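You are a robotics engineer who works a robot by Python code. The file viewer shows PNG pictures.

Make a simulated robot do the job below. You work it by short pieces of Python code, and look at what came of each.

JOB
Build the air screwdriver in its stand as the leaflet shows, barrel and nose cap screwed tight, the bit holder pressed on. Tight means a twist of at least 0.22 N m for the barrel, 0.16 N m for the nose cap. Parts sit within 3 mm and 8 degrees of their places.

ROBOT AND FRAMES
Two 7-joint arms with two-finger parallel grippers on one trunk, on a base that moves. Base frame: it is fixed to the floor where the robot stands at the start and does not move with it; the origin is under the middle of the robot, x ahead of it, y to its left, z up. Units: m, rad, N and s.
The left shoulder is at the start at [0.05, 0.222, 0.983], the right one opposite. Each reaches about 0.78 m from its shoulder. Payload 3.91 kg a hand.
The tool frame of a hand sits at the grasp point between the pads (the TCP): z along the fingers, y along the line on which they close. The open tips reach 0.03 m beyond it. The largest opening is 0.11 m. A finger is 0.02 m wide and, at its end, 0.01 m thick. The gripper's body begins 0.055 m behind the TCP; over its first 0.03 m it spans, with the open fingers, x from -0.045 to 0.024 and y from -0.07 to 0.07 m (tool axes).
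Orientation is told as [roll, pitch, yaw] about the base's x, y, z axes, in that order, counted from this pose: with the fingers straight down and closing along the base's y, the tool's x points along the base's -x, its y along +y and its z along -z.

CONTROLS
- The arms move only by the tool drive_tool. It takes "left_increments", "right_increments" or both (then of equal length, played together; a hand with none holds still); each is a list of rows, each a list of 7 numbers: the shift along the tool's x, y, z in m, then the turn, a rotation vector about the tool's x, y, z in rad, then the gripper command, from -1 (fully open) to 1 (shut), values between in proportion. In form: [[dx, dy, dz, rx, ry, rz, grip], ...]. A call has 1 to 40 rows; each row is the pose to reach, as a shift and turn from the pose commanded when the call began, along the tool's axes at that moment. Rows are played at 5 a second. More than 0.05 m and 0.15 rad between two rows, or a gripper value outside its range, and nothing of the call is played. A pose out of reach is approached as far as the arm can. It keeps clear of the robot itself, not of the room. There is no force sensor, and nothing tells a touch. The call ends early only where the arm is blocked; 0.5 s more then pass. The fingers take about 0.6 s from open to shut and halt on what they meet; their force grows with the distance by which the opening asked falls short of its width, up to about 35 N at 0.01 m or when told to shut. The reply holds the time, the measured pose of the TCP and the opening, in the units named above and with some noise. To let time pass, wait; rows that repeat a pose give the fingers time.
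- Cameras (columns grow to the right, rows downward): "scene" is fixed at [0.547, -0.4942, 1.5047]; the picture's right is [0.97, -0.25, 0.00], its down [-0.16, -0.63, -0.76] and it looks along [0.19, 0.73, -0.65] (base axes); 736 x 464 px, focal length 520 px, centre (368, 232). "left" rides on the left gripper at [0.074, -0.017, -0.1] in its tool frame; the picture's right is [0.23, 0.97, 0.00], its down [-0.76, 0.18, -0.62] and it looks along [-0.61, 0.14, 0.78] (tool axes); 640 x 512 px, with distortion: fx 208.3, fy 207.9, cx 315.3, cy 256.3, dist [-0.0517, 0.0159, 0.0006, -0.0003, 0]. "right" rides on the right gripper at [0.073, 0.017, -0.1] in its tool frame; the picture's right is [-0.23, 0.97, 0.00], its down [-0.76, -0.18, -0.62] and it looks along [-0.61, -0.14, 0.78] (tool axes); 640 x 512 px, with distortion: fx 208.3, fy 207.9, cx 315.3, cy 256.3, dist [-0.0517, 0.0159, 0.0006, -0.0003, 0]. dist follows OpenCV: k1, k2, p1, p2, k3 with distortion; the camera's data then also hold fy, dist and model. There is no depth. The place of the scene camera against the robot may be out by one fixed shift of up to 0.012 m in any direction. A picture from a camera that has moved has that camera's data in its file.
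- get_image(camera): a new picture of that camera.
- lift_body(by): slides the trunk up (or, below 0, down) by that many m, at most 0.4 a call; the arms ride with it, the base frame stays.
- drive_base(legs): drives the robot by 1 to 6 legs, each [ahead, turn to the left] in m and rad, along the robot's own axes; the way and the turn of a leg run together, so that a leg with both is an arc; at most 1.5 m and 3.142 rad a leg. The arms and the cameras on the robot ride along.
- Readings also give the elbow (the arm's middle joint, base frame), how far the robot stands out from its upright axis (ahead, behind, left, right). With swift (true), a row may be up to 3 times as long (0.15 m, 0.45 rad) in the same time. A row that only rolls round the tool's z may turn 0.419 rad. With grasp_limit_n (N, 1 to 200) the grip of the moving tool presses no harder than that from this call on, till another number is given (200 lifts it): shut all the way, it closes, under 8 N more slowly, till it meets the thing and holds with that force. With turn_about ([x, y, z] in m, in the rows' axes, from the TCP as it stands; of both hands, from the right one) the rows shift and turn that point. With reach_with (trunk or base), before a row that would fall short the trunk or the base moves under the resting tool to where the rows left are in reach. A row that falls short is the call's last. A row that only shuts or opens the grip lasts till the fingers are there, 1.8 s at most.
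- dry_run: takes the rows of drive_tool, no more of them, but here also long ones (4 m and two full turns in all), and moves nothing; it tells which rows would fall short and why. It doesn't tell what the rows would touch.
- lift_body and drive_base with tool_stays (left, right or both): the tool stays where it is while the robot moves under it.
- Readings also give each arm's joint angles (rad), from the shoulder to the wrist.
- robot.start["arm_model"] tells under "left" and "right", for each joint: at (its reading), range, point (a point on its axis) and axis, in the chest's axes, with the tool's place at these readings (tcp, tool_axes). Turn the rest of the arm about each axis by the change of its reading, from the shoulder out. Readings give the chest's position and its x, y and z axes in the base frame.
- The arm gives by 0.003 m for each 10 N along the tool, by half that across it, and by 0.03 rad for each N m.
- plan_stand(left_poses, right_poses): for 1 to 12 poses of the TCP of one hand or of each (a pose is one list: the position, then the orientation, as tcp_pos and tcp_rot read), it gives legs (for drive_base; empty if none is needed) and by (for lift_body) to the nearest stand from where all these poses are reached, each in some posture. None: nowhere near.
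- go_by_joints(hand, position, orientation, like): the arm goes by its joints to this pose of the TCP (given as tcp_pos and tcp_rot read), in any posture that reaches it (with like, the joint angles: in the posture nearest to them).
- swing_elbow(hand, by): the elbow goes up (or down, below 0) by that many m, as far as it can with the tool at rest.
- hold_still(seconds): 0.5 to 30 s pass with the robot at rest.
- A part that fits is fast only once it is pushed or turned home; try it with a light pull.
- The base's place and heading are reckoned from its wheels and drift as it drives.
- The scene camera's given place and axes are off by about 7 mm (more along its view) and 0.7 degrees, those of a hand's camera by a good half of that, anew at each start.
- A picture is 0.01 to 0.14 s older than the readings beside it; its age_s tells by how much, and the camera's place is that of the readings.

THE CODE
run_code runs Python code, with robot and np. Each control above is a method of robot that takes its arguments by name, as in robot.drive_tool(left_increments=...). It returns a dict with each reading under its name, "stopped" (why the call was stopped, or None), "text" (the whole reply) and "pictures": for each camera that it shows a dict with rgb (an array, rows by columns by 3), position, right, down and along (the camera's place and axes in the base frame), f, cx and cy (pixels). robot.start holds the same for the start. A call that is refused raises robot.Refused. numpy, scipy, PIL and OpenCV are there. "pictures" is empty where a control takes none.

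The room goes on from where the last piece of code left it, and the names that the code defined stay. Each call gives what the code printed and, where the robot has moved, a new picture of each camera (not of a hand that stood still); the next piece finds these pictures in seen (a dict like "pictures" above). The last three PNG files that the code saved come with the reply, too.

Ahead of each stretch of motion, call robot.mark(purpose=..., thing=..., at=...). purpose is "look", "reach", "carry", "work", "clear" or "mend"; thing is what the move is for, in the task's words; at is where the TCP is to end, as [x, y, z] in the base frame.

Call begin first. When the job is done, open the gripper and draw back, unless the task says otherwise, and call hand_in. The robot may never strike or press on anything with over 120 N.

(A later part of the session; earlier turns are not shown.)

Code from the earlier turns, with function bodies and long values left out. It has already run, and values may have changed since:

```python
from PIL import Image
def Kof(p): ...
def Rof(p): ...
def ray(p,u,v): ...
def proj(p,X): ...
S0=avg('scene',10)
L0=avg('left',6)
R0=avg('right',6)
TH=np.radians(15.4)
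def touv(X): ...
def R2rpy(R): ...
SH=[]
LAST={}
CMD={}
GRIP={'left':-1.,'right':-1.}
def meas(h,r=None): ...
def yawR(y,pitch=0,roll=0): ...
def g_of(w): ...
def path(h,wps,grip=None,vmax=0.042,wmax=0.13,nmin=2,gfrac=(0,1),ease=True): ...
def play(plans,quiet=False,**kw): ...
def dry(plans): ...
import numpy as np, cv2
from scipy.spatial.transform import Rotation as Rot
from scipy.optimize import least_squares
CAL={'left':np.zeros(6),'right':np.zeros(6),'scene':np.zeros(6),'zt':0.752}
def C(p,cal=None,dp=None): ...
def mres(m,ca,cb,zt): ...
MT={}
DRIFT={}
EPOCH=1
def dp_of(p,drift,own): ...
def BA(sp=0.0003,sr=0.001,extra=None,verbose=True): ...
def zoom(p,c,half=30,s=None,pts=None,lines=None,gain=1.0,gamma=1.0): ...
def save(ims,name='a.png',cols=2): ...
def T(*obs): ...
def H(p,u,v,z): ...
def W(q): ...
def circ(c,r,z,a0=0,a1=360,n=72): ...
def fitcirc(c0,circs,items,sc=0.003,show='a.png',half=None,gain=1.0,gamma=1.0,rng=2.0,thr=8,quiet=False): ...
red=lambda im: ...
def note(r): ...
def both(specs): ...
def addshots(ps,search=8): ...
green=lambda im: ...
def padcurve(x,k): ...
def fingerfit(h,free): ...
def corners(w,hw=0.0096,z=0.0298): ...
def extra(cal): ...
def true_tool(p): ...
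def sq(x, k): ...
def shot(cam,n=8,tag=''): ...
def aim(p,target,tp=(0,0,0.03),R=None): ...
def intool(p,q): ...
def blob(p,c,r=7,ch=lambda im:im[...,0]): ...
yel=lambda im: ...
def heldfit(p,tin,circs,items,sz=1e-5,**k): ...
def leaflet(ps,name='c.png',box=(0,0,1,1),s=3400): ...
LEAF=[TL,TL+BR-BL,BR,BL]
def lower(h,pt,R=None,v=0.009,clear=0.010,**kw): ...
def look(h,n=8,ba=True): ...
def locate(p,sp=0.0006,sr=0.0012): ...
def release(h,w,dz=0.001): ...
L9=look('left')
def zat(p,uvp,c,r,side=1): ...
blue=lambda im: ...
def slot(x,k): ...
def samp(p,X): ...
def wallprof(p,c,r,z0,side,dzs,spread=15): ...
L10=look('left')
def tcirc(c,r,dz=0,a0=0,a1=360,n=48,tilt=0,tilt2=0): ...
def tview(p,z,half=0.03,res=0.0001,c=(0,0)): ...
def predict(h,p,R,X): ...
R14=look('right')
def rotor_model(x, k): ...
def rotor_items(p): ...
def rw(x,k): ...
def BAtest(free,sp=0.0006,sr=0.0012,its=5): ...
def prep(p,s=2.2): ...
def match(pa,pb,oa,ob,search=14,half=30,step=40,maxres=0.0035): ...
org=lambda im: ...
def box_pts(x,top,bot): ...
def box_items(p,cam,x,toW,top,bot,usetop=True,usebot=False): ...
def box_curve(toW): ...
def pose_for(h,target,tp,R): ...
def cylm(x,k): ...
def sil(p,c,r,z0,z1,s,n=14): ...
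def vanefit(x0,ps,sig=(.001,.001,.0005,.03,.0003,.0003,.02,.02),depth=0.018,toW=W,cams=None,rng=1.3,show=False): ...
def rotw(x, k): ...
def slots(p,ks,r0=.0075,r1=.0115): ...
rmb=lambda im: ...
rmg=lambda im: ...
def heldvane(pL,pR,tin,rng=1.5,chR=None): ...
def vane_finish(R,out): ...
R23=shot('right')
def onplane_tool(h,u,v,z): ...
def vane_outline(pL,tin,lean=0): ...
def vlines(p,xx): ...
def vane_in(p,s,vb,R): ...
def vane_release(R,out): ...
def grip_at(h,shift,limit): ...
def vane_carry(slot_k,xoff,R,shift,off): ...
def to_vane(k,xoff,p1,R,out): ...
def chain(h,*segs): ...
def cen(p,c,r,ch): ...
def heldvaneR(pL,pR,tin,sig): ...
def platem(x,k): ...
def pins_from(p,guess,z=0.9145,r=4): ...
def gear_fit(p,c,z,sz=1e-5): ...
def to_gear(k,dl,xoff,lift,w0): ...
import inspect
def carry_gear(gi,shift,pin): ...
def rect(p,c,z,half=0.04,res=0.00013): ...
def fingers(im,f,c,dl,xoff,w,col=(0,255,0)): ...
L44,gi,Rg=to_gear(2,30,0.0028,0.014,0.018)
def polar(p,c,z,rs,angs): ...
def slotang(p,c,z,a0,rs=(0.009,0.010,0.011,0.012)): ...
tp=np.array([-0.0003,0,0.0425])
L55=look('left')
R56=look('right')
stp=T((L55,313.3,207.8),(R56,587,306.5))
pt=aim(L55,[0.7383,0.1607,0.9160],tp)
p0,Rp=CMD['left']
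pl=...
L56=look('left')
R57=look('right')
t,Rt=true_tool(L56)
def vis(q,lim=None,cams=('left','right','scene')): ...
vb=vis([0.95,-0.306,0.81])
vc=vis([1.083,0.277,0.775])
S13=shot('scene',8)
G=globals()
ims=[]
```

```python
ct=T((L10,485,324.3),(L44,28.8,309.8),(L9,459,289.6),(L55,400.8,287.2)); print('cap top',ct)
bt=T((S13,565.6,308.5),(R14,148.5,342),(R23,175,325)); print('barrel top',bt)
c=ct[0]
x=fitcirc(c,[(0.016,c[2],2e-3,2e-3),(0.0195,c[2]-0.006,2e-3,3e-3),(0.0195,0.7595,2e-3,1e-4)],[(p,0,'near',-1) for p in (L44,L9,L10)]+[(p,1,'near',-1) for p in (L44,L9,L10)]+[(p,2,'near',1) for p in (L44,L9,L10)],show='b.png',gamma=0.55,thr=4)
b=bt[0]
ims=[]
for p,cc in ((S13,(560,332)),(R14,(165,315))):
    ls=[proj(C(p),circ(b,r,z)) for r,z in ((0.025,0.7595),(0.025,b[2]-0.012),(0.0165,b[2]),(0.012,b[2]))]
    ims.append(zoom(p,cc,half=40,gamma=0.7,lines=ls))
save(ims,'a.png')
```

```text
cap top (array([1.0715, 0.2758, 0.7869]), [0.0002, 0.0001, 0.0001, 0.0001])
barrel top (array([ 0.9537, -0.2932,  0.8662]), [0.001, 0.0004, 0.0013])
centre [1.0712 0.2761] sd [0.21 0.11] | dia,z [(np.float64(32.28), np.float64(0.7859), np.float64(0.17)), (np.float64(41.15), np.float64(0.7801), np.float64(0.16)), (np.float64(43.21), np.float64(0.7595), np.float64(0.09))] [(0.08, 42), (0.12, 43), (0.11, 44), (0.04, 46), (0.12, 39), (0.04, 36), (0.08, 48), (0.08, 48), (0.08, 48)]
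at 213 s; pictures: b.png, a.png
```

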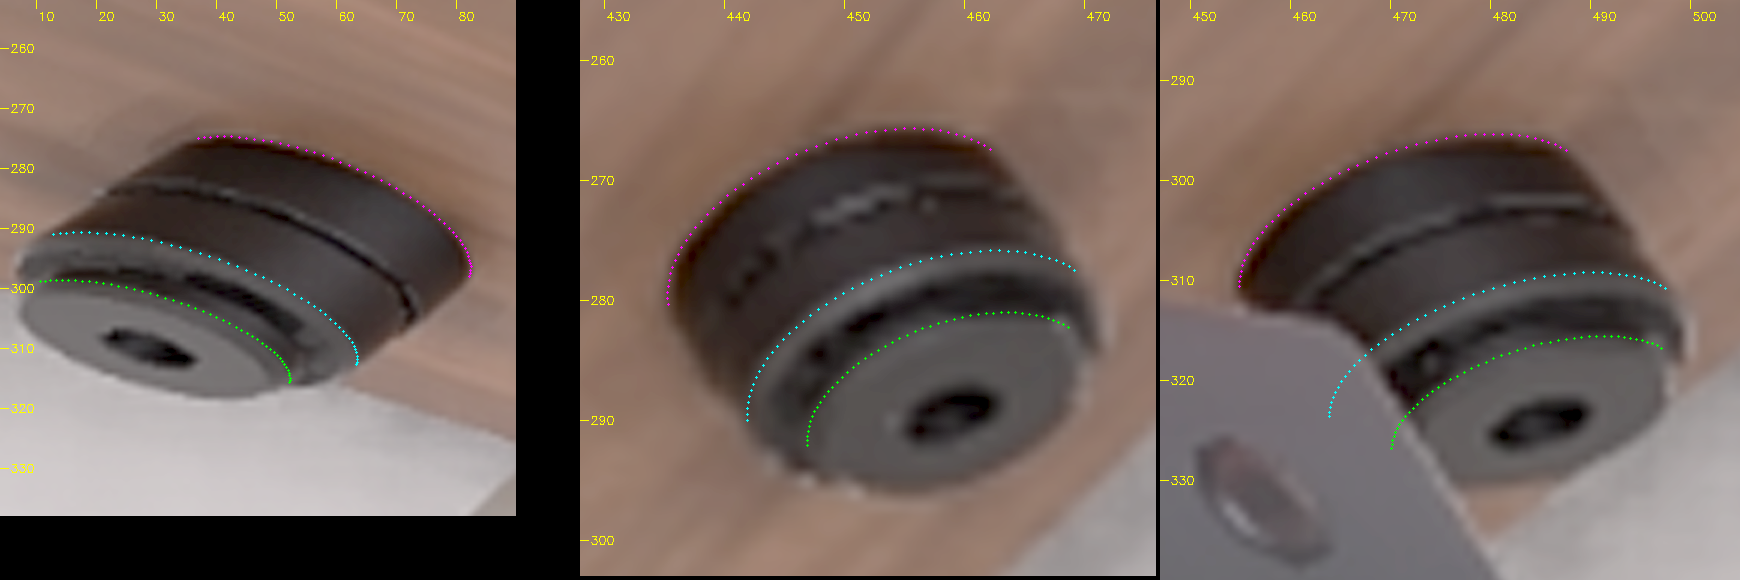

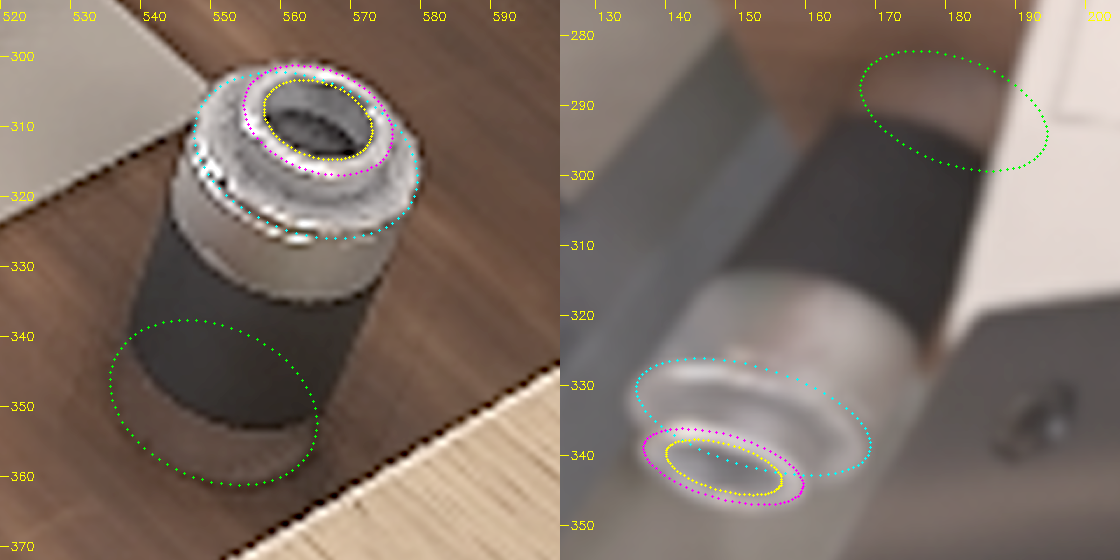

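```python
CAP=np.array([1.0713,0.276,0.786]); BAR=np.array([0.954,-0.2935,0.866])
r=robot.get_image(camera='scene'); print(r['text'][:1500])
save([zoom(S13,(130,300),half=150,s=3,gamma=0.7)],'a.png')
```

```text
taken
at 213 s; pictures: a.png
```

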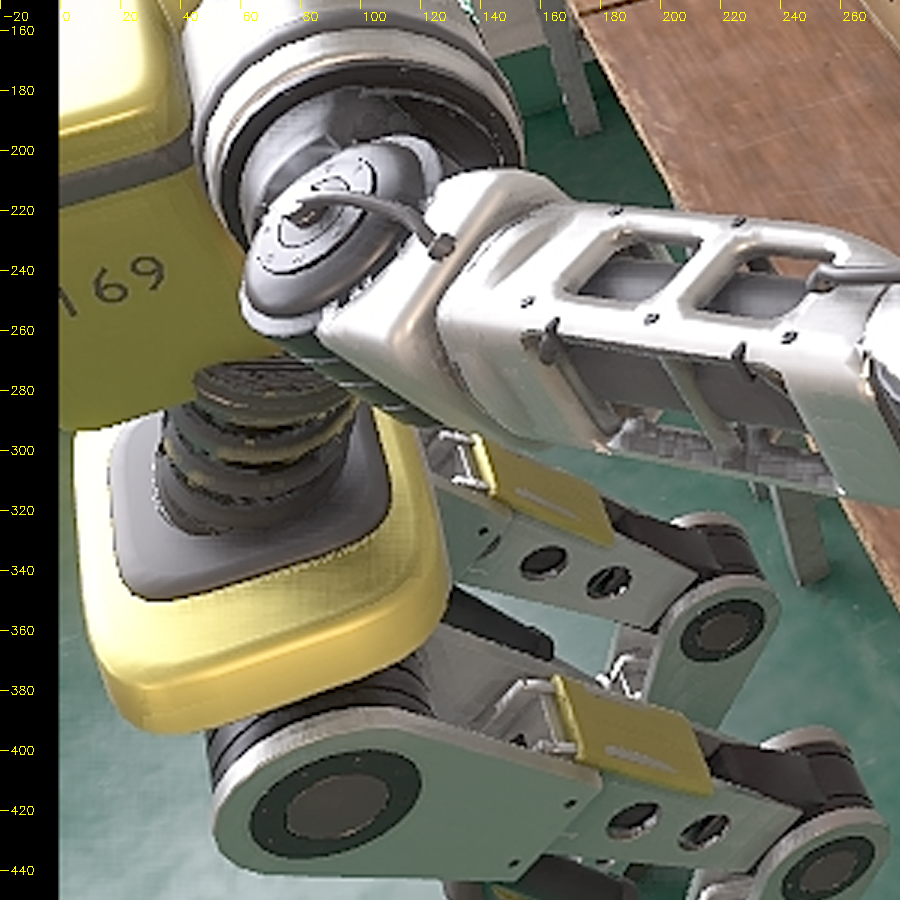

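```python
print({k:v for k,v in LAST.items() if k not in('pictures','text')})
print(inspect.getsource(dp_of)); print(DRIFT, EPOCH)
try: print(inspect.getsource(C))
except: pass
c=C(S13)
def ray(p,u,v):
    a=W(H(p,u,v,0.5))-C(p)['position']; return touv(C(p)['position']),touv(a)
for nm,px,vv in (('pelvis front right',(127,345),0.145-0.13),('pelvis back right',(25,385),0.145-0.13),('hip',(92,418),0.145-0.16),('knee',(255,440),0.145-0.14),('thigh top front',(213,398),0.145-0.12),('thigh top back',(168,378),0.145-0.12)):
    o,d=ray(S13,*px); print(nm,o+d*(vv-o[1])/d[1])
```

```text
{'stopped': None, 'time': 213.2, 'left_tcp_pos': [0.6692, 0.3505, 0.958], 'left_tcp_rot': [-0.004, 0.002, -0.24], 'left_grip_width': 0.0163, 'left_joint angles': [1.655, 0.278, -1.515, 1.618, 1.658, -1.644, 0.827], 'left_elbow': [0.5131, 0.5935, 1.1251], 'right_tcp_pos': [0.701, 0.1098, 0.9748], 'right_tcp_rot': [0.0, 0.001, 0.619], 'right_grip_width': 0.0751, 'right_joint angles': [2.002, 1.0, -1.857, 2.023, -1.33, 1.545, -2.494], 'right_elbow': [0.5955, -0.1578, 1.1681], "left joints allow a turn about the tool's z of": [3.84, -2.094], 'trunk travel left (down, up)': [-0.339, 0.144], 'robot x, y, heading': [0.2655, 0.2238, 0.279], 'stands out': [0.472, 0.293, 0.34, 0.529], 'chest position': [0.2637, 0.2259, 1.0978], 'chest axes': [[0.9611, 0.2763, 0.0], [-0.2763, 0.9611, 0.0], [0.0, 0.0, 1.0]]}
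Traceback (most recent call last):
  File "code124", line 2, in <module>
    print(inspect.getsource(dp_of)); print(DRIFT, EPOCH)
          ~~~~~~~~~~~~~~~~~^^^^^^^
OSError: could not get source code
at 213 s; pictures: none, as the robot has not moved
```

```python
import dis
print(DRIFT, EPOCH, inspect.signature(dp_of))
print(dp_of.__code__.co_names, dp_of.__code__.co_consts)
def ray(p,u,v):
    a=W(H(p,u,v,0.5))-C(p)['position']; return touv(C(p)['position']),touv(a)
for nm,px,vv in (('pelvis front right',(127,345),0.145-0.13),('pelvis back right',(25,385),0.145-0.13),('hip',(92,418),0.145-0.16),('knee',(255,440),0.145-0.14),('thigh top front',(213,398),0.145-0.12),('thigh top back',(168,378),0.145-0.12)):
    o,d=ray(S13,*px); print(nm,o+d*(vv-o[1])/d[1])
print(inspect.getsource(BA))
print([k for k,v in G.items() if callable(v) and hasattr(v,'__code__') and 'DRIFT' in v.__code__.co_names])
```

```text
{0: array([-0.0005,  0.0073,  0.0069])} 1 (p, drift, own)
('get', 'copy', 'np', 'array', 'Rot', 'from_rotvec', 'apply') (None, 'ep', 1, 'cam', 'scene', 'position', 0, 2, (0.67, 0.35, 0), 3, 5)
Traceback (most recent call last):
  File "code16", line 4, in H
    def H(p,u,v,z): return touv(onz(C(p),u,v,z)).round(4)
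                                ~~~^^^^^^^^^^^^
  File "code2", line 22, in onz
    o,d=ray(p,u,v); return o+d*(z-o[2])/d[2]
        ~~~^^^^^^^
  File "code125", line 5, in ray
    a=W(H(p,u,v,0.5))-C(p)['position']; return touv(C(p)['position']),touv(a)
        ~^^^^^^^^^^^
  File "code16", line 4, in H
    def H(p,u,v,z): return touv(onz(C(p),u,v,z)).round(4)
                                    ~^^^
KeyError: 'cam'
at 213 s; pictures: none, as the robot has not moved
```

```python
import linecache
def ray(p,u,v):
    if 'dist' in p:
        xy=cv2.undistortPointsIter(np.array([[[u,v]]],float),Kof(p),np.array(p['dist'],float),None,None,(3,100,1e-10))[0,0]
    else: xy=[(u-p['cx'])/p['f'],(v-p['cy'])/p['f']]
    d=Rof(p)@np.array([xy[0],xy[1],1]); return np.array(p['position'],float),d/np.linalg.norm(d)
print(H(L55,313.3,207.8,0.9698))
def onv(p,u,v,vv):
    o,d=ray(C(p),u,v); o=touv(o); d=touv(d); return o+d*(vv-o[1])/d[1]
for nm,px,vv in (('pelvis front right',(127,345),0.145-0.13),('pelvis back right',(25,385),0.145-0.13),('hip',(92,418),0.145-0.16),('knee',(255,440),0.145-0.14),('thigh top front',(213,398),0.145-0.12),('thigh top back',(168,378),0.145-0.12)):
    print(nm,onv(S13,*px,vv))
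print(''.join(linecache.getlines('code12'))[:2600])
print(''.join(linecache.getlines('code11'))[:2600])
Image.fromarray(S0['rgb']).save('a.png')
```

```text
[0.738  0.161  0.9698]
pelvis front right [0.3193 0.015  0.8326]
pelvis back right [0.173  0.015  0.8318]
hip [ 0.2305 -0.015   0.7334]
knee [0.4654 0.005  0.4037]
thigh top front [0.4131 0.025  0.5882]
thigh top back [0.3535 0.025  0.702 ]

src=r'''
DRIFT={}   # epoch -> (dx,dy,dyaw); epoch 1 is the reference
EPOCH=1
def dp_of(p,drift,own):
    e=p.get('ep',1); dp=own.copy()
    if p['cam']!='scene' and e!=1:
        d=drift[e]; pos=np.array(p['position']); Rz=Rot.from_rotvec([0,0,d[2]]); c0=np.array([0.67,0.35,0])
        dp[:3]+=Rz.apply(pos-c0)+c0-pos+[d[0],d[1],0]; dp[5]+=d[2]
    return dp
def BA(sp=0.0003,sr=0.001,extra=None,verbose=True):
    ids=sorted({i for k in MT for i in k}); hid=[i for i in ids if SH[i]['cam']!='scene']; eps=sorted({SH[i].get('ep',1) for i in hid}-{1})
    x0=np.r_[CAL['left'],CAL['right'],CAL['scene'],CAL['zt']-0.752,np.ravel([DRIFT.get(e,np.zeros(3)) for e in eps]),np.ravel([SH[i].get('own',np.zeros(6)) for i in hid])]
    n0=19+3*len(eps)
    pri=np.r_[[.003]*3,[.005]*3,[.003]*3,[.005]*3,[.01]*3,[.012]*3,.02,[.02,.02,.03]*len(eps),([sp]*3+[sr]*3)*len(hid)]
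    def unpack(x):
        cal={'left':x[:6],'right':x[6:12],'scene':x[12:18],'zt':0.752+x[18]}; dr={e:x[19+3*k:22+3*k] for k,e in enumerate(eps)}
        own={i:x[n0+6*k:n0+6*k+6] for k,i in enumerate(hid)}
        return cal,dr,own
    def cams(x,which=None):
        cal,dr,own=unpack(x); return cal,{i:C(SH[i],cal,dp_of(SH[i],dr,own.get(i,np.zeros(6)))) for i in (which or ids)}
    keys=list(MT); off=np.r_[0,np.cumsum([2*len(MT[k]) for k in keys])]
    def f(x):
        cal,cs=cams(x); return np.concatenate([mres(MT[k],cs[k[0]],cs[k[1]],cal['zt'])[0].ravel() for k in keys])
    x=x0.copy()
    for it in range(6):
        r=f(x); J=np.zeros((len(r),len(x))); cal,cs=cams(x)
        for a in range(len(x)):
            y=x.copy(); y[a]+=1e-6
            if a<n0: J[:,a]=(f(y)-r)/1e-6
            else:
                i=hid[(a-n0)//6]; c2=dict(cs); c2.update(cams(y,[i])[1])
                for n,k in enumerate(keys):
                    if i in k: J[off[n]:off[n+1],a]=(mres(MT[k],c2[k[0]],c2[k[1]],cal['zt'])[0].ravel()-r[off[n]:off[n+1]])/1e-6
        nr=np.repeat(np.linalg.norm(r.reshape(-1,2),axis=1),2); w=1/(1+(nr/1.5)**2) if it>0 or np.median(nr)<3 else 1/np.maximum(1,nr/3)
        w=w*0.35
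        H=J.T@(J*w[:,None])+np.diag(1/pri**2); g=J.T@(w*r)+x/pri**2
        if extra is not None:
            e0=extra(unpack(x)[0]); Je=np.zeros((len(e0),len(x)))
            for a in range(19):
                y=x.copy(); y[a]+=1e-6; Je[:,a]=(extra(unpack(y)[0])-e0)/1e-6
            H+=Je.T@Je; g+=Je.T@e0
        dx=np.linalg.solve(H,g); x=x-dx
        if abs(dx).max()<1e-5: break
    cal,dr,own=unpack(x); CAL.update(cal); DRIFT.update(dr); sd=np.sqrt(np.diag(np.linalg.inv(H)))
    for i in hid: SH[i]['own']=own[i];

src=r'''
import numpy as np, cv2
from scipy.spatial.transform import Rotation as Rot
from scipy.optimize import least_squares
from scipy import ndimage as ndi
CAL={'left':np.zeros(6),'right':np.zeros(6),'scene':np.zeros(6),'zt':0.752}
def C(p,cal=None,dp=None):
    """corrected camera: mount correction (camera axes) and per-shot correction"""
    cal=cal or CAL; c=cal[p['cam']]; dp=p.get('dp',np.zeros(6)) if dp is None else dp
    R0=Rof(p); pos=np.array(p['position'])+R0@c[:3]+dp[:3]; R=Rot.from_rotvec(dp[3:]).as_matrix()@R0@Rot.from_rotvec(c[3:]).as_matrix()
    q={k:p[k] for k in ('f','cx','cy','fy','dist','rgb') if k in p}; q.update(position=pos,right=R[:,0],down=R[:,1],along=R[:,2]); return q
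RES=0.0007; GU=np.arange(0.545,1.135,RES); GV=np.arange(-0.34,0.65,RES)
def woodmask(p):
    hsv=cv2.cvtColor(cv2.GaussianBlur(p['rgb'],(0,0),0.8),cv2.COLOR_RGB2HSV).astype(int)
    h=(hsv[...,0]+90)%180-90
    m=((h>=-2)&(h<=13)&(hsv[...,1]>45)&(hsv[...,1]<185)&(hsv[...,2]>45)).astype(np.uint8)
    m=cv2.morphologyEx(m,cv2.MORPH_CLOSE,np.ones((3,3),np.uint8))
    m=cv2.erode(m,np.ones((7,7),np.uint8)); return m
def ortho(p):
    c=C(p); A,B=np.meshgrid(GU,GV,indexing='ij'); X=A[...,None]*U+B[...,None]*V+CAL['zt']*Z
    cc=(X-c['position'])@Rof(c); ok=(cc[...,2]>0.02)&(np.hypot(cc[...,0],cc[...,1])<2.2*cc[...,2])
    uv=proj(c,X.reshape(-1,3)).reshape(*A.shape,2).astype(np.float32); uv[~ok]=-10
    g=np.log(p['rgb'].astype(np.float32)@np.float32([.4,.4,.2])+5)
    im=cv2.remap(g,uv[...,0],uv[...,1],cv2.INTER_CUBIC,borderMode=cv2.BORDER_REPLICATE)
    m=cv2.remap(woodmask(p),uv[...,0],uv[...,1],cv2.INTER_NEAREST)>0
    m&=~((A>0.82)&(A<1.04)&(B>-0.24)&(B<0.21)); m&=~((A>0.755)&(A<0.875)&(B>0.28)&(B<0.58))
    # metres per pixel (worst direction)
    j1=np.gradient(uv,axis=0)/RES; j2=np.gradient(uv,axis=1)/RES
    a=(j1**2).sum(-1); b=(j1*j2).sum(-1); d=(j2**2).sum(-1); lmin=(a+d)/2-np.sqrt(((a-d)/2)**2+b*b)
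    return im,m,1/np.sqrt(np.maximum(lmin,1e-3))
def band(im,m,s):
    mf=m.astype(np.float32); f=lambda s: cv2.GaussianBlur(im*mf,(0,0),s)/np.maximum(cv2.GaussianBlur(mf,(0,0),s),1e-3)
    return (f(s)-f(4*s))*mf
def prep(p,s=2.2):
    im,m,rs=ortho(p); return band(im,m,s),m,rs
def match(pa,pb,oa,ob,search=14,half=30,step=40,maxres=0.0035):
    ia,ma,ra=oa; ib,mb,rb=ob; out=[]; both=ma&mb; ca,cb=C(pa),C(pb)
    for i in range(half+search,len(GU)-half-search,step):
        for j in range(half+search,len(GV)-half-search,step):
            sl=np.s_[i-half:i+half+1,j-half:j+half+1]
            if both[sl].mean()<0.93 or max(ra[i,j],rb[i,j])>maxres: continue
at 213 s; pictures: a.png
```

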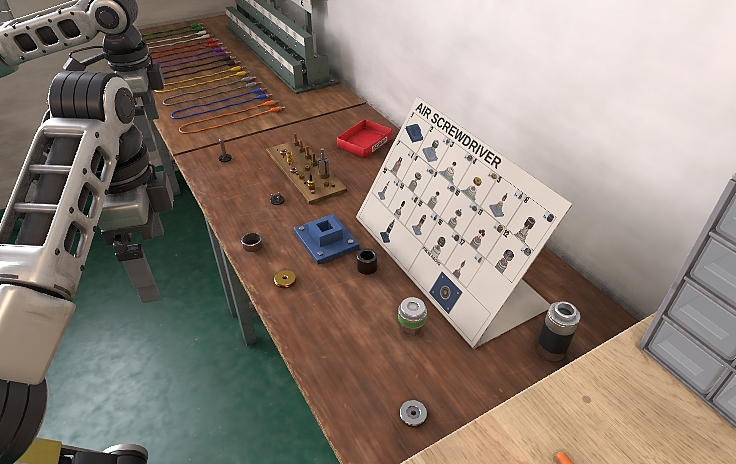

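```python
print('LEAF',[touv(q) for q in LEAF])
def hbox(p,R,x0,x1,y0,y1,z0,z1):
    ls=[]
    for z in (z0,z1):
        c=np.array([[x0,y0,z],[x1,y0,z],[x1,y1,z],[x0,y1,z],[x0,y0,z]]); ls.append(np.vstack([np.linspace(c[i],c[i+1],25) for i in range(4)])@R.T+p)
    return np.vstack(ls)
def hcyl(p,R,r,z):
    a=np.linspace(0,2*np.pi,60); return np.stack([r*np.cos(a),r*np.sin(a),np.full(60,z)],1)@R.T+p
t,Rt=true_tool(L56)
ls=[proj(C(S13),hbox(t,Rt,-0.045,0.024,-0.07,0.07,-0.055,-0.085)),proj(C(S13),hcyl(t,Rt,0.045,-0.135)),proj(C(S13),hcyl(t,Rt,0.045,-0.19))]
im1=zoom(S13,(315,105),half=65,s=7,gamma=0.6,lines=ls)
t=np.array(robot.start['right_tcp_pos']); Rt=yawR(0)
ls=[proj(C(S0),hbox(t,Rt,-0.045,0.024,-0.07,0.07,-0.055,-0.085)),proj(C(S0),hcyl(t,Rt,0.045,-0.135)),proj(C(S0),hcyl(t,Rt,0.045,-0.19))]
im2=zoom(S0,(120,180),half=130,s=4,gamma=0.6,lines=ls)
save([im1,im2],'a.png')
Image.fromarray(cv2.resize(R57['rgb'],None,fx=2,fy=2,interpolation=cv2.INTER_CUBIC)).save('b.png')
```

```text
LEAF [array([0.9802, 0.1946, 1.022 ]), array([ 0.9855, -0.2276,  1.022 ]), array([ 0.8379, -0.2245,  0.7598]), array([0.8326, 0.1977, 0.7598])]
at 213 s; pictures: b.png
```

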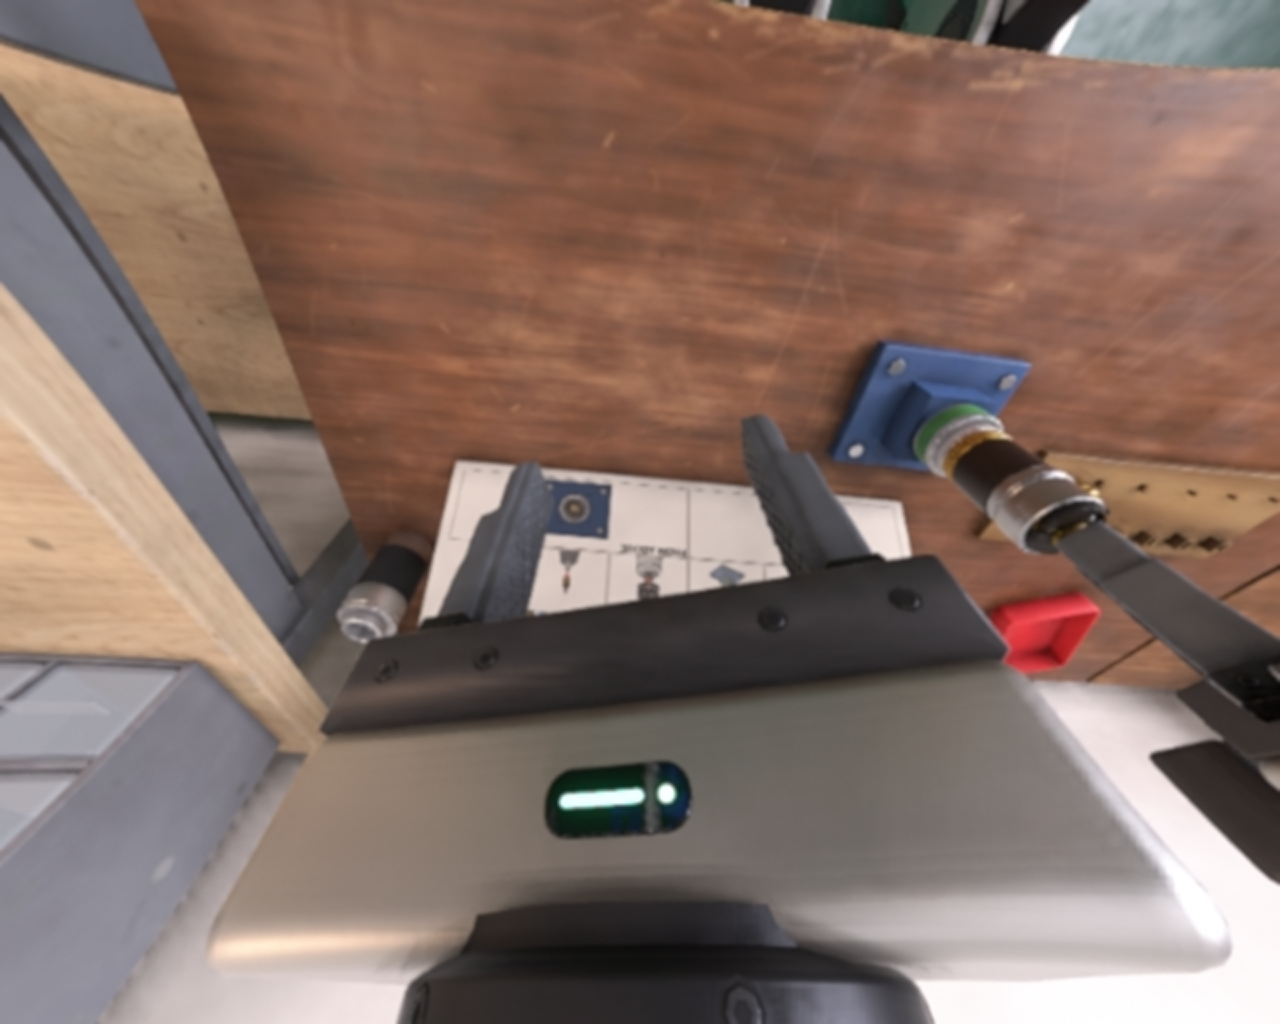

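```python
Image.fromarray(im1).save('a.png'); Image.fromarray(cv2.resize(im2,(900,900))).save('c.png')
save([zoom(S13,(640,300),half=95,s=4,gamma=0.8),zoom(R57,(110,340),half=95,s=4,gamma=0.8)],'b.png')
```

```text
at 213 s; pictures: a.png, c.png, b.png
```

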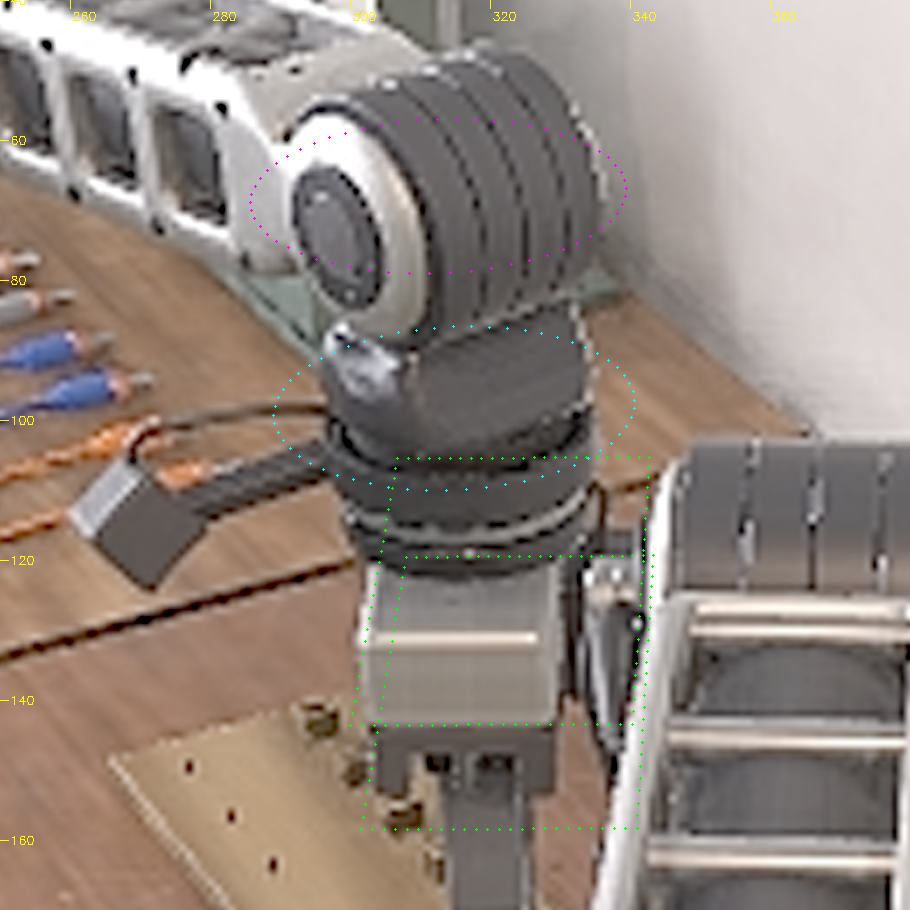

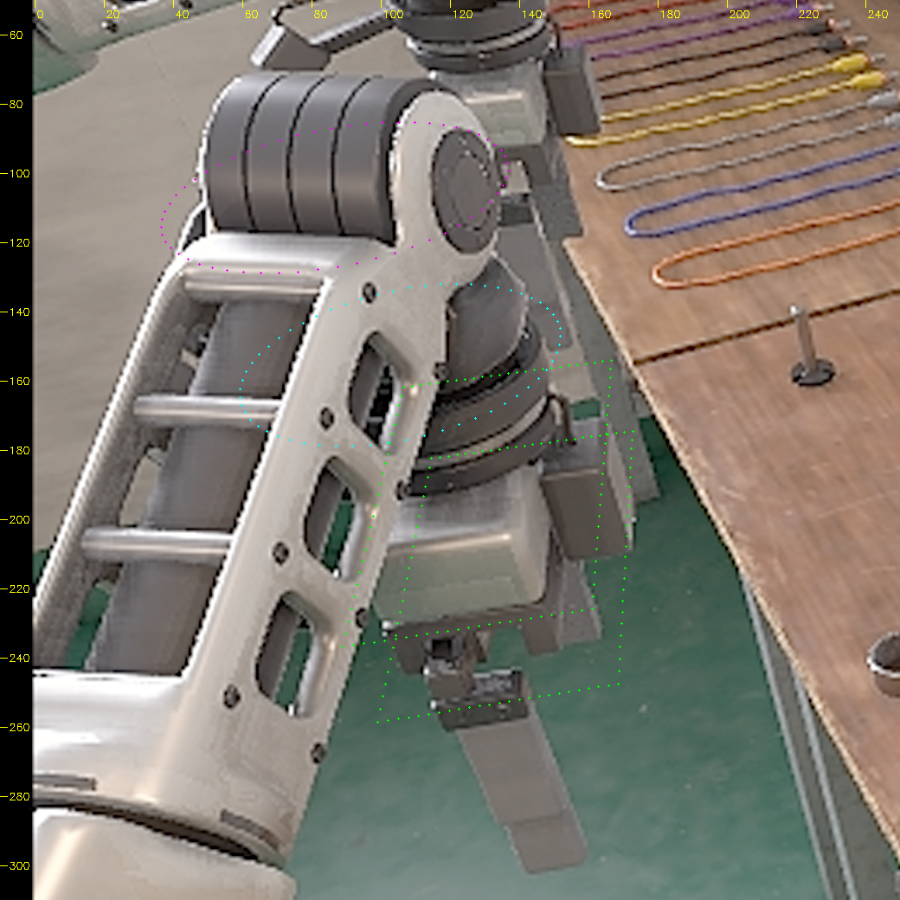

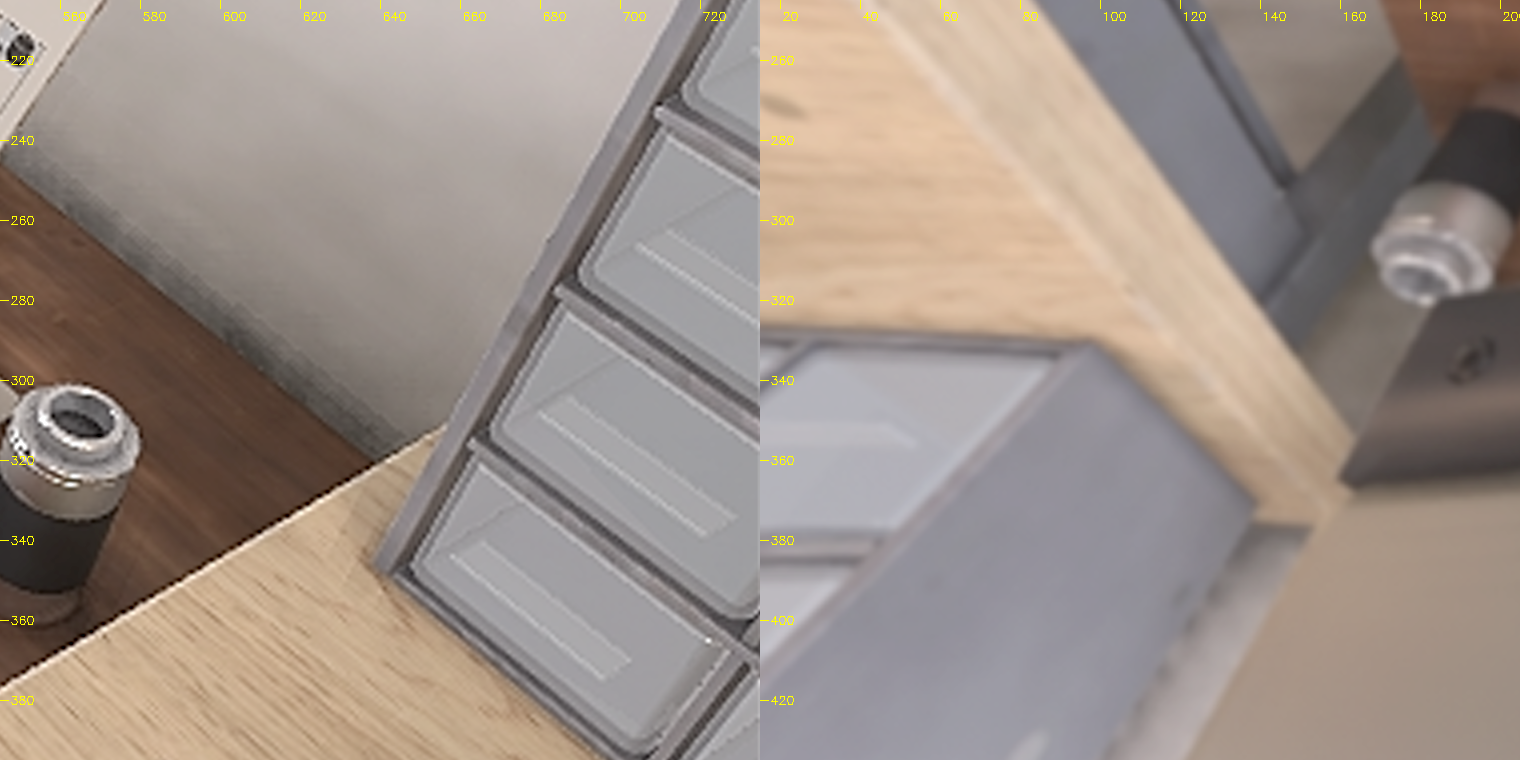

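```python
print('cabinet corner',T((S13,638.5,347),(R57,98,331)))
def plane(p,a,b):
    o,d1=ray(C(p),*a); _,d2=ray(C(p),*b); n=np.cross(d1,d2); n/=np.linalg.norm(n); return touv(n),touv(n)@touv(o)
n1,c1=plane(S13,(545,377),(655,311)); n2,c2=plane(R57,(44,249),(130,350))
for u in (0.7,0.95,1.1):
    print(u,np.linalg.solve(np.array([n1[1:],n2[1:]]),[c1-n1[0]*u,c2-n2[0]*u]))
print('leaflet right edge', T((S13,473.5,348),(R57,228,231)))
# camera block of the left hand in its tool frame (seen from the side)
t,Rt=true_tool(L56)
def intoolplane(p,u,v,y):
    o,d=ray(C(p),u,v); o=Rt.T@(o-t); d=Rt.T@d; return (o+d*(y-o[1])/d[1]).round(4)
for px in ((260,114),(271.5,124),(279,115),(268,105.5)): print(px,intoolplane(S13,*px,-0.03))
for px in ((296.5,97),(335,97)): print(px,intoolplane(S13,*px,0))
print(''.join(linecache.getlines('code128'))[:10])
```

```text
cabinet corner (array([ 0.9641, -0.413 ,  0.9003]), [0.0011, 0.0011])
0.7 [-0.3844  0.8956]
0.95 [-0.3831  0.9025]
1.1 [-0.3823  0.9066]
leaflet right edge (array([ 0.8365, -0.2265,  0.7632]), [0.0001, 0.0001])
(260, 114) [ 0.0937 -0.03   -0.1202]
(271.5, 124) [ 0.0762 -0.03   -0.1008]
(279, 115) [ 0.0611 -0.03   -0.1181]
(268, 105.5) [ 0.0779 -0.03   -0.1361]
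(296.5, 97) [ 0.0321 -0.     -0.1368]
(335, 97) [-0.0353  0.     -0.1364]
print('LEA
at 213 s; pictures: none, as the robot has not moved
```

```python
YD=lambda d: yawR(TH+np.radians(d))
p0,Rp=CMD['left']
LW0=W([0.645,0.40,1.02])
robot.mark(purpose='clear',thing='spring',at=LW0.tolist())
pl=[(p0+[0,0,0.0002],Rp,g_of(0.028)),(p0+[0,0,0.001],Rp,g_of(0.034))]
c0,g0=CMD['left'],GRIP['left']; CMD['left']=(pl[-1][0],Rp); GRIP['left']=pl[-1][2]
pl+=chain('left',dict(wps=[(p0+[0,0,0.05],Rp)],vmax=0.016,ease=False),dict(wps=[(p0+[0,0,0.06]+0.12*(LW0-p0)*[1,1,0],YD(-28)),(LW0,YD(-20))],grip=g_of(0.065),vmax=0.022))
CMD['left'],GRIP['left']=c0,g0
pr=path('right',[(W([0.703,-0.105,0.975]),YD(-60)),(W([0.70,-0.13,0.975]),YD(-140))],grip=g_of(0.075),wmax=0.133)
print(len(pl),len(pr),dry({'left':pl+[pl[-1]]*max(0,len(pr)-len(pl)),'right':pr+[pr[-1]]*max(0,len(pl)-len(pr))}))
play({'left':pl,'right':pr})
L57=look('left'); R58=look('right')
```

```text
20 23 every row is in reach
left t 218.2 tcp [0.5159 0.5563 1.0205] uv [0.6451 0.3993 1.0205] rpy [-0.001, 0.0, -0.085] w 0.0645 q [ 1.76  1.14 -1.35  2.18  1.87 -1.84  0.73] stopped None ('meas-cmd mm', array([ 0.3, -0.6,  0.5]))
right t 218.2 tcp [0.7095 0.0603 0.9747] uv [ 0.7    -0.1303  0.9747] rpy [-0.002, -0.002, -2.176] w 0.0751 q [ 2.16  1.12 -2.03  2.02 -1.31  1.54  0.15] stopped None ('meas-cmd mm', array([ 0.1, -0.3, -0.3]))
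left true [0.6451 0.3982 1.0198] [-0.0005 -0.0013 -0.0836] true-cmd [ 0.1 -1.8 -0.2]
right true [ 0.7012 -0.1303  0.9753] [-0.0009 -0.0022 -2.1749] true-cmd [ 1.2 -0.3  0.3]
at 218 s; pictures: scene, right, left
```

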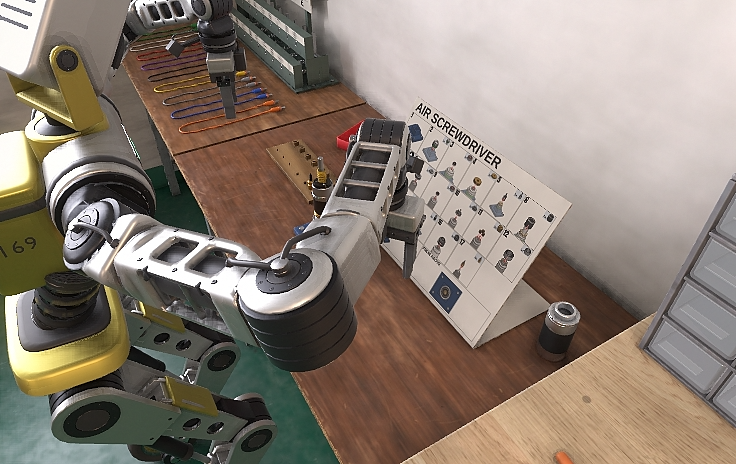

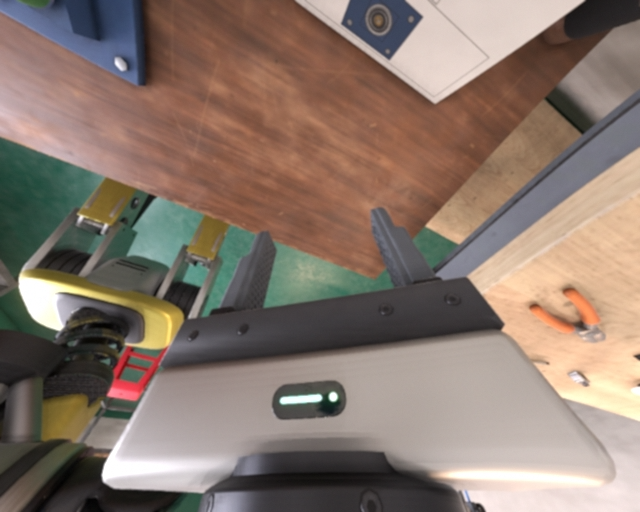

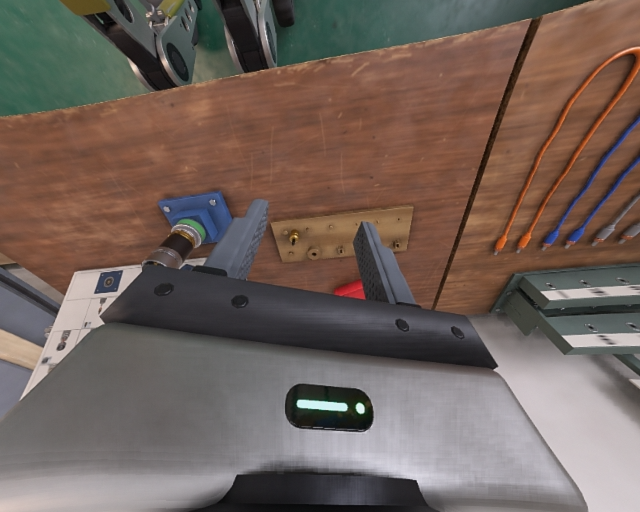

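```python
S14=shot('scene',6)
print('pelvis front right',T((S14,128,342),(R58,182,314)))
print('right thigh plate top',T((S14,167,378),(R58,207,258)), T((S14,212,410),(R58,228,224)))
for z in (0.75,0.8): print(z,H(R58,100,288,z),H(R58,24,272,z),H(R58,180,308,z))
print('bench edge',H(R58,150,193,0.7595))
save([zoom(S14,(130,350),half=100,s=3,gamma=0.7),zoom(R58,(130,270),half=100,s=3,gamma=0.8)],'a.png')
```

```text
pelvis front right (array([0.3259, 0.0039, 0.8334]), [0.0118, 0.0118])
right thigh plate top (array([0.358 , 0.0155, 0.6932]), [0.0149, 0.0149]) (array([ 0.406 , -0.    ,  0.5815]), [0.0047, 0.0047])
0.75 [0.2142 0.2119 0.75  ] [0.2011 0.3565 0.75  ] [0.2231 0.028  0.75  ]
0.8 [0.2989 0.1663 0.8   ] [0.2878 0.2889 0.8   ] [0.3065 0.0102 0.8   ]
bench edge [0.5409 0.094  0.7595]
at 218 s; pictures: a.png
```

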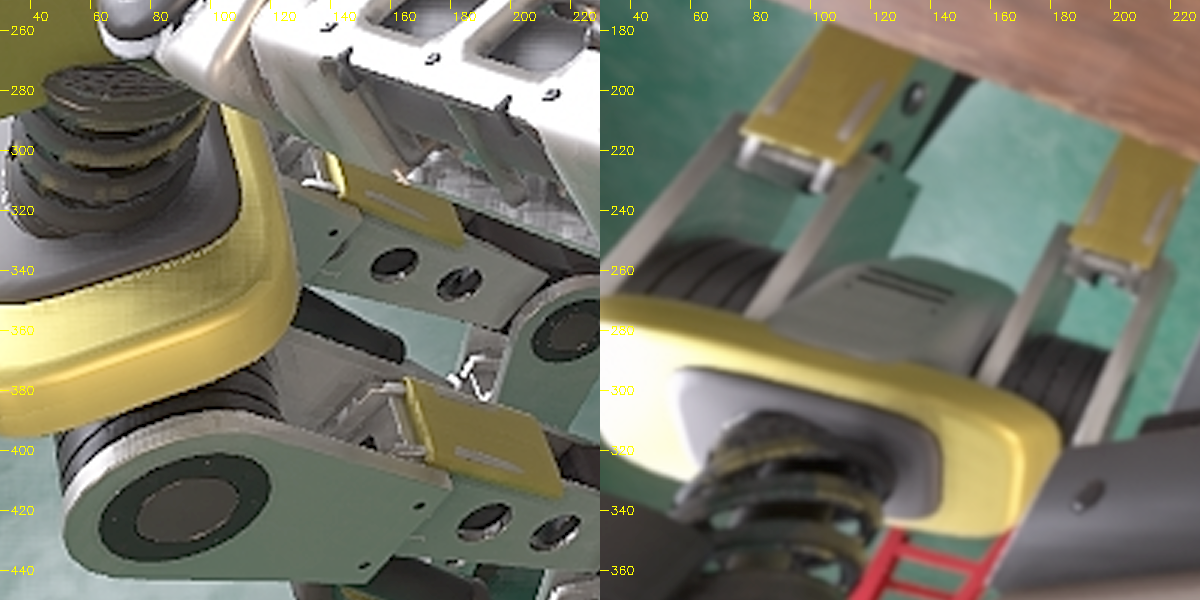

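```python
print(touv(C(L0)['position']),touv(C(R0)['position']))
save([(255*(L0['rgb']/255.)**0.75).astype(np.uint8),(255*(R0['rgb']/255.)**0.75).astype(np.uint8)],'a.png')
q=lambda p,R:np.r_[p,R2rpy(R)].tolist()
for u in (0.99,1.02,1.05):
    r=robot.plan_stand(left_poses=[q(W([u,0.365,0.90]),YD(0))],right_poses=[q(W([u,-0.08,0.90]),YD(0))]); print(u,r['text'][:300])
```

```text
[0.3961 0.3188 1.1544] [ 0.3239 -0.0407  1.1886]
0.99 legs: [[0.075, 0.0]]
by: 0.0
1.02 legs: None
by: None
1.05 legs: None
by: None
at 218 s; pictures: scene, a.png
```

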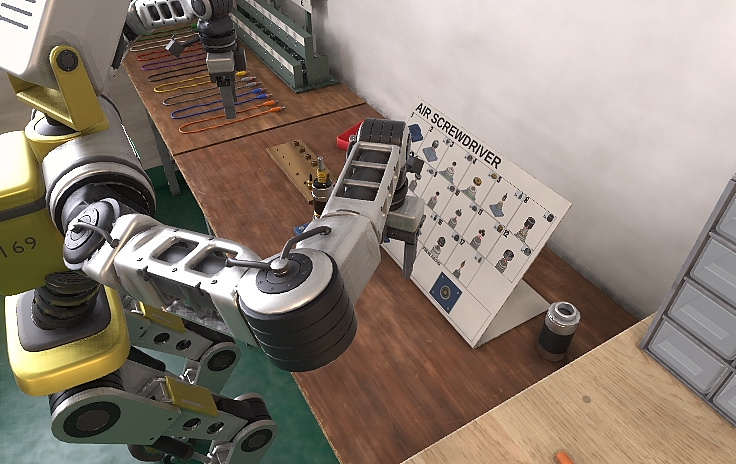

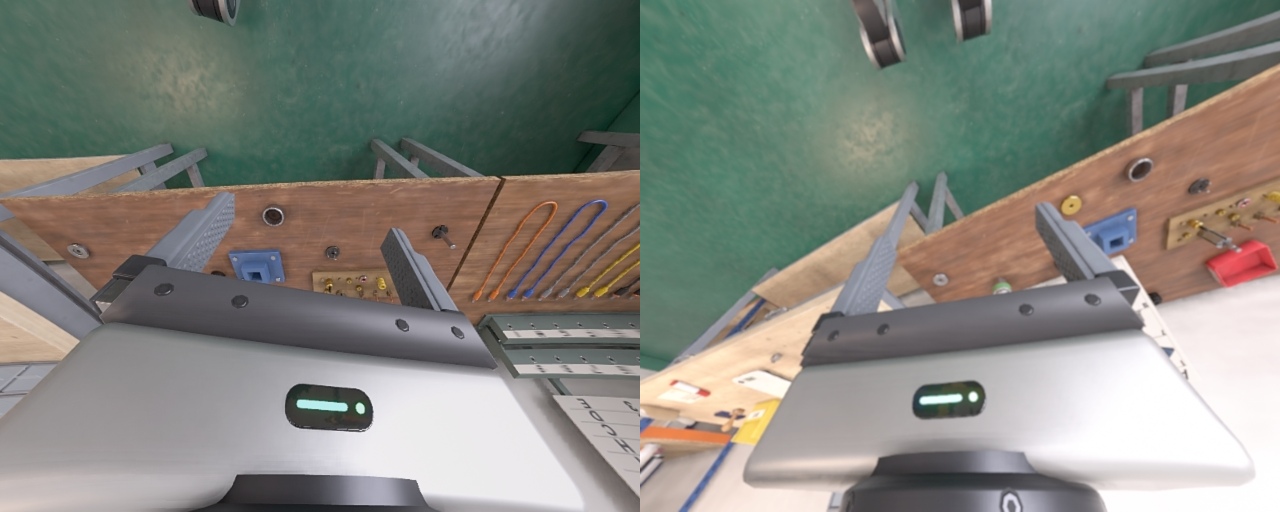

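```python
robot.mark(purpose='reach',thing='barrel',at=W([BAR[0],BAR[1],0.86]).tolist())
b0=LAST['robot x, y, heading']
r=note(robot.drive_base(legs=[[0.075,0.0]])); print(r['text'])
b1=LAST['robot x, y, heading']
dR=Rot.from_rotvec([0,0,b1[2]-b0[2]]).as_matrix()
for h in ('left','right'):
    p,R=CMD[h]; CMD[h]=(dR@(p-[b0[0],b0[1],0])+[b1[0],b1[1],0],dR@R); print(h,touv(CMD[h][0]),meas(h)[0]-CMD[h][0])
EPOCH=2; DRIFT[2]=np.zeros(3)
L58=shot('left'); R59=shot('right'); addshots([L58,R59],search=14)
def fitdrift(e):
    ps=[p for p in SH if p.get('ep')==e and p['cam']!='scene']; ids={p['id'] for p in ps}
    keys=[k for k in MT if (k[0] in ids)!=(k[1] in ids)]; cs={i:C(SH[i]) for k in keys for i in k}
    def f(d):
        for p in ps: cs[p['id']]=C(p,None,dp_of(p,{**DRIFT,e:d},np.zeros(6)))
        return np.concatenate([mres(MT[k],cs[k[0]],cs[k[1]],CAL['zt'])[0].ravel() for k in keys])*0.6
    s=least_squares(f,DRIFT[e],loss='cauchy',x_scale=1e-3); DRIFT[e]=s.x; print('drift',s.x,len(keys),np.median(abs(s.fun)))
    for p in ps: locate(p)
fitdrift(2)
for p in (L58,R59):
    t,R=true_tool(p); print(p['cam'],touv(t),R2rpy(R),(touv(t-p['cmd'][0])*1000).round(1),p['own'])
```

```text
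time: 219.4
left_tcp_pos: [0.5889, 0.5774, 1.0191]
left_tcp_rot: [-0.001, 0.0, -0.085]
left_grip_width: 0.0645
left_joint angles: [1.761, 1.138, -1.353, 2.178, 1.869, -1.84, 0.728]
left_elbow: [0.3852, 0.7632, 1.1259]
right_tcp_pos: [0.7818, 0.0822, 0.9761]
right_tcp_rot: [-0.001, -0.002, -2.172]
right_grip_width: 0.0751
right_joint angles: [2.162, 1.124, -2.032, 2.021, -1.314, 1.539, 0.145]
right_elbow: [0.6377, -0.1683, 1.1678]
trunk travel left (down, up): [-0.338, 0.144]
robot x, y, heading: [0.3353, 0.2478, 0.283]
stands out: [0.476, 0.293, 0.548, 0.552]
chest position: [0.3358, 0.2474, 1.096]
chest axes: [[0.961, 0.2765, -0.0003], [-0.2765, 0.961, 0.0], [0.0003, 0.0001, 1.0]]
left [0.7176 0.4059 1.02  ] [ 0.0048 -0.0045 -0.0009]
right [ 0.7748 -0.1239  0.975 ] [ 0.002  -0.0041  0.0011]
drift [-0.0005 -0.001   0.0003] 207 0.6482037650366472
left [0.7201 0.3988 1.0199] [-0.0004 -0.0007 -0.084 ] [ 2.4 -7.1 -0.1] [-0.0002 -0.0002  0.0003  0.0004 -0.0006 -0.0005]
right [ 0.7762 -0.1296  0.9754] [-0.0007 -0.0012 -2.1723] [ 1.4 -5.8  0.4] [ 0.0015  0.0005  0.0009  0.0006 -0.0018 -0.0016]
at 219 s; pictures: scene, right, left
```

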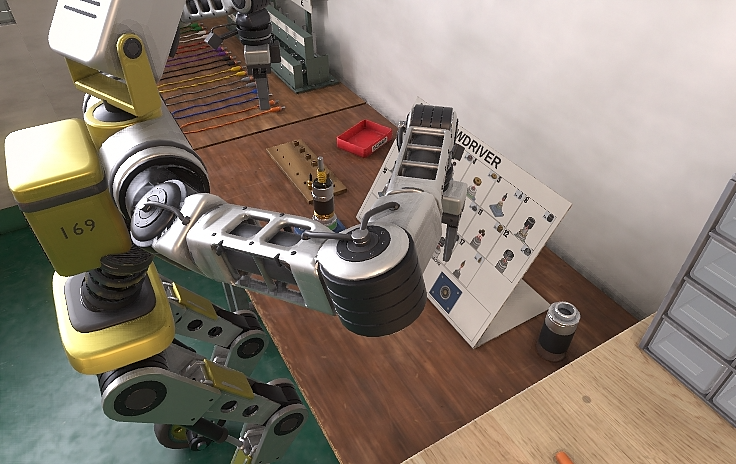

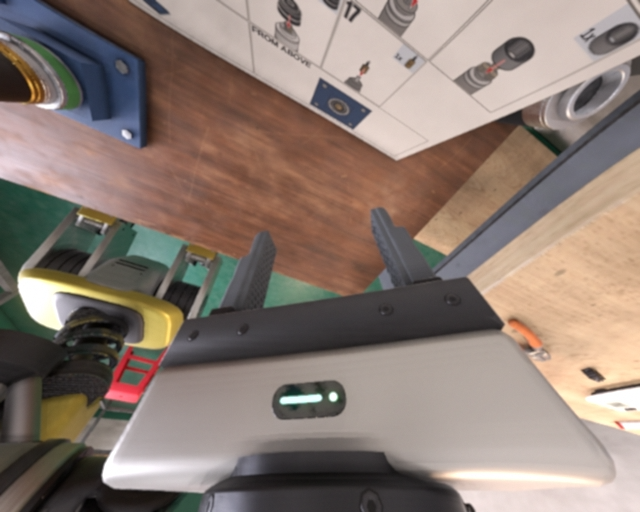

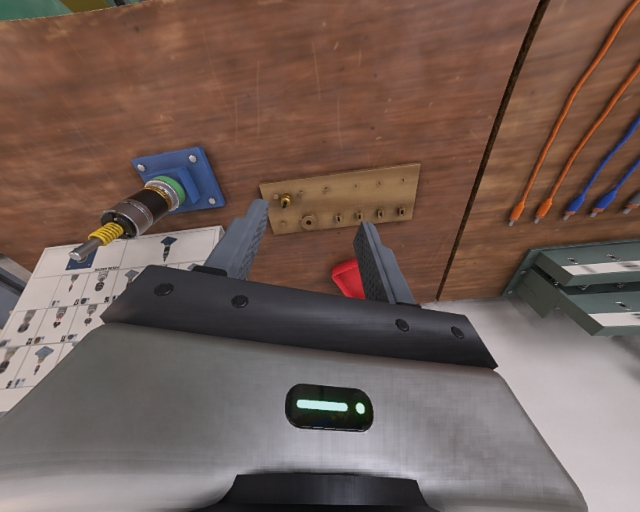

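```python
sh=np.array([0.0725,0.0213,0])
CMD['left']=(W([0.645,0.40,1.02])+sh,YD(-20)); CMD['right']=(W([0.70,-0.13,0.975])+sh,YD(-140))
L58['cmd']=(CMD['left'][0].copy(),CMD['left'][1].copy()); R59['cmd']=(CMD['right'][0].copy(),CMD['right'][1].copy())
for p in (L58,R59):
    t,R=true_tool(p); print(p['cam'],(touv(t-p['cmd'][0])*1000).round(1))
S15=shot('scene',6)
print(T((S15,565.6,308.5),(R14,148.5,342),(R57,179.5,315),(R59,597,93)))
ims=[]
for p,cc,hf in ((R59,(585,105),60),(R57,(187,295),30)):
    ls=[proj(C(p),circ(BAR,r,z)) for r,z in ((0.025,0.7595),(0.025,BAR[2]-0.011),(0.0165,BAR[2]),(0.012,BAR[2]))]
    ims.append(zoom(p,cc,half=hf,gamma=0.7,lines=ls))
save(ims,'a.png')
save([zoom(L58,(130,220),half=70,s=6,gamma=0.8)],'b.png')
```

```text
left [-0.5 -2.5 -0.1]
right [ 0.6 -0.9  0.4]
(array([ 0.9538, -0.2936,  0.8669]), [0.0006, 0.0008, 0.0011, 0.0006])
at 219 s; pictures: a.png, b.png
```

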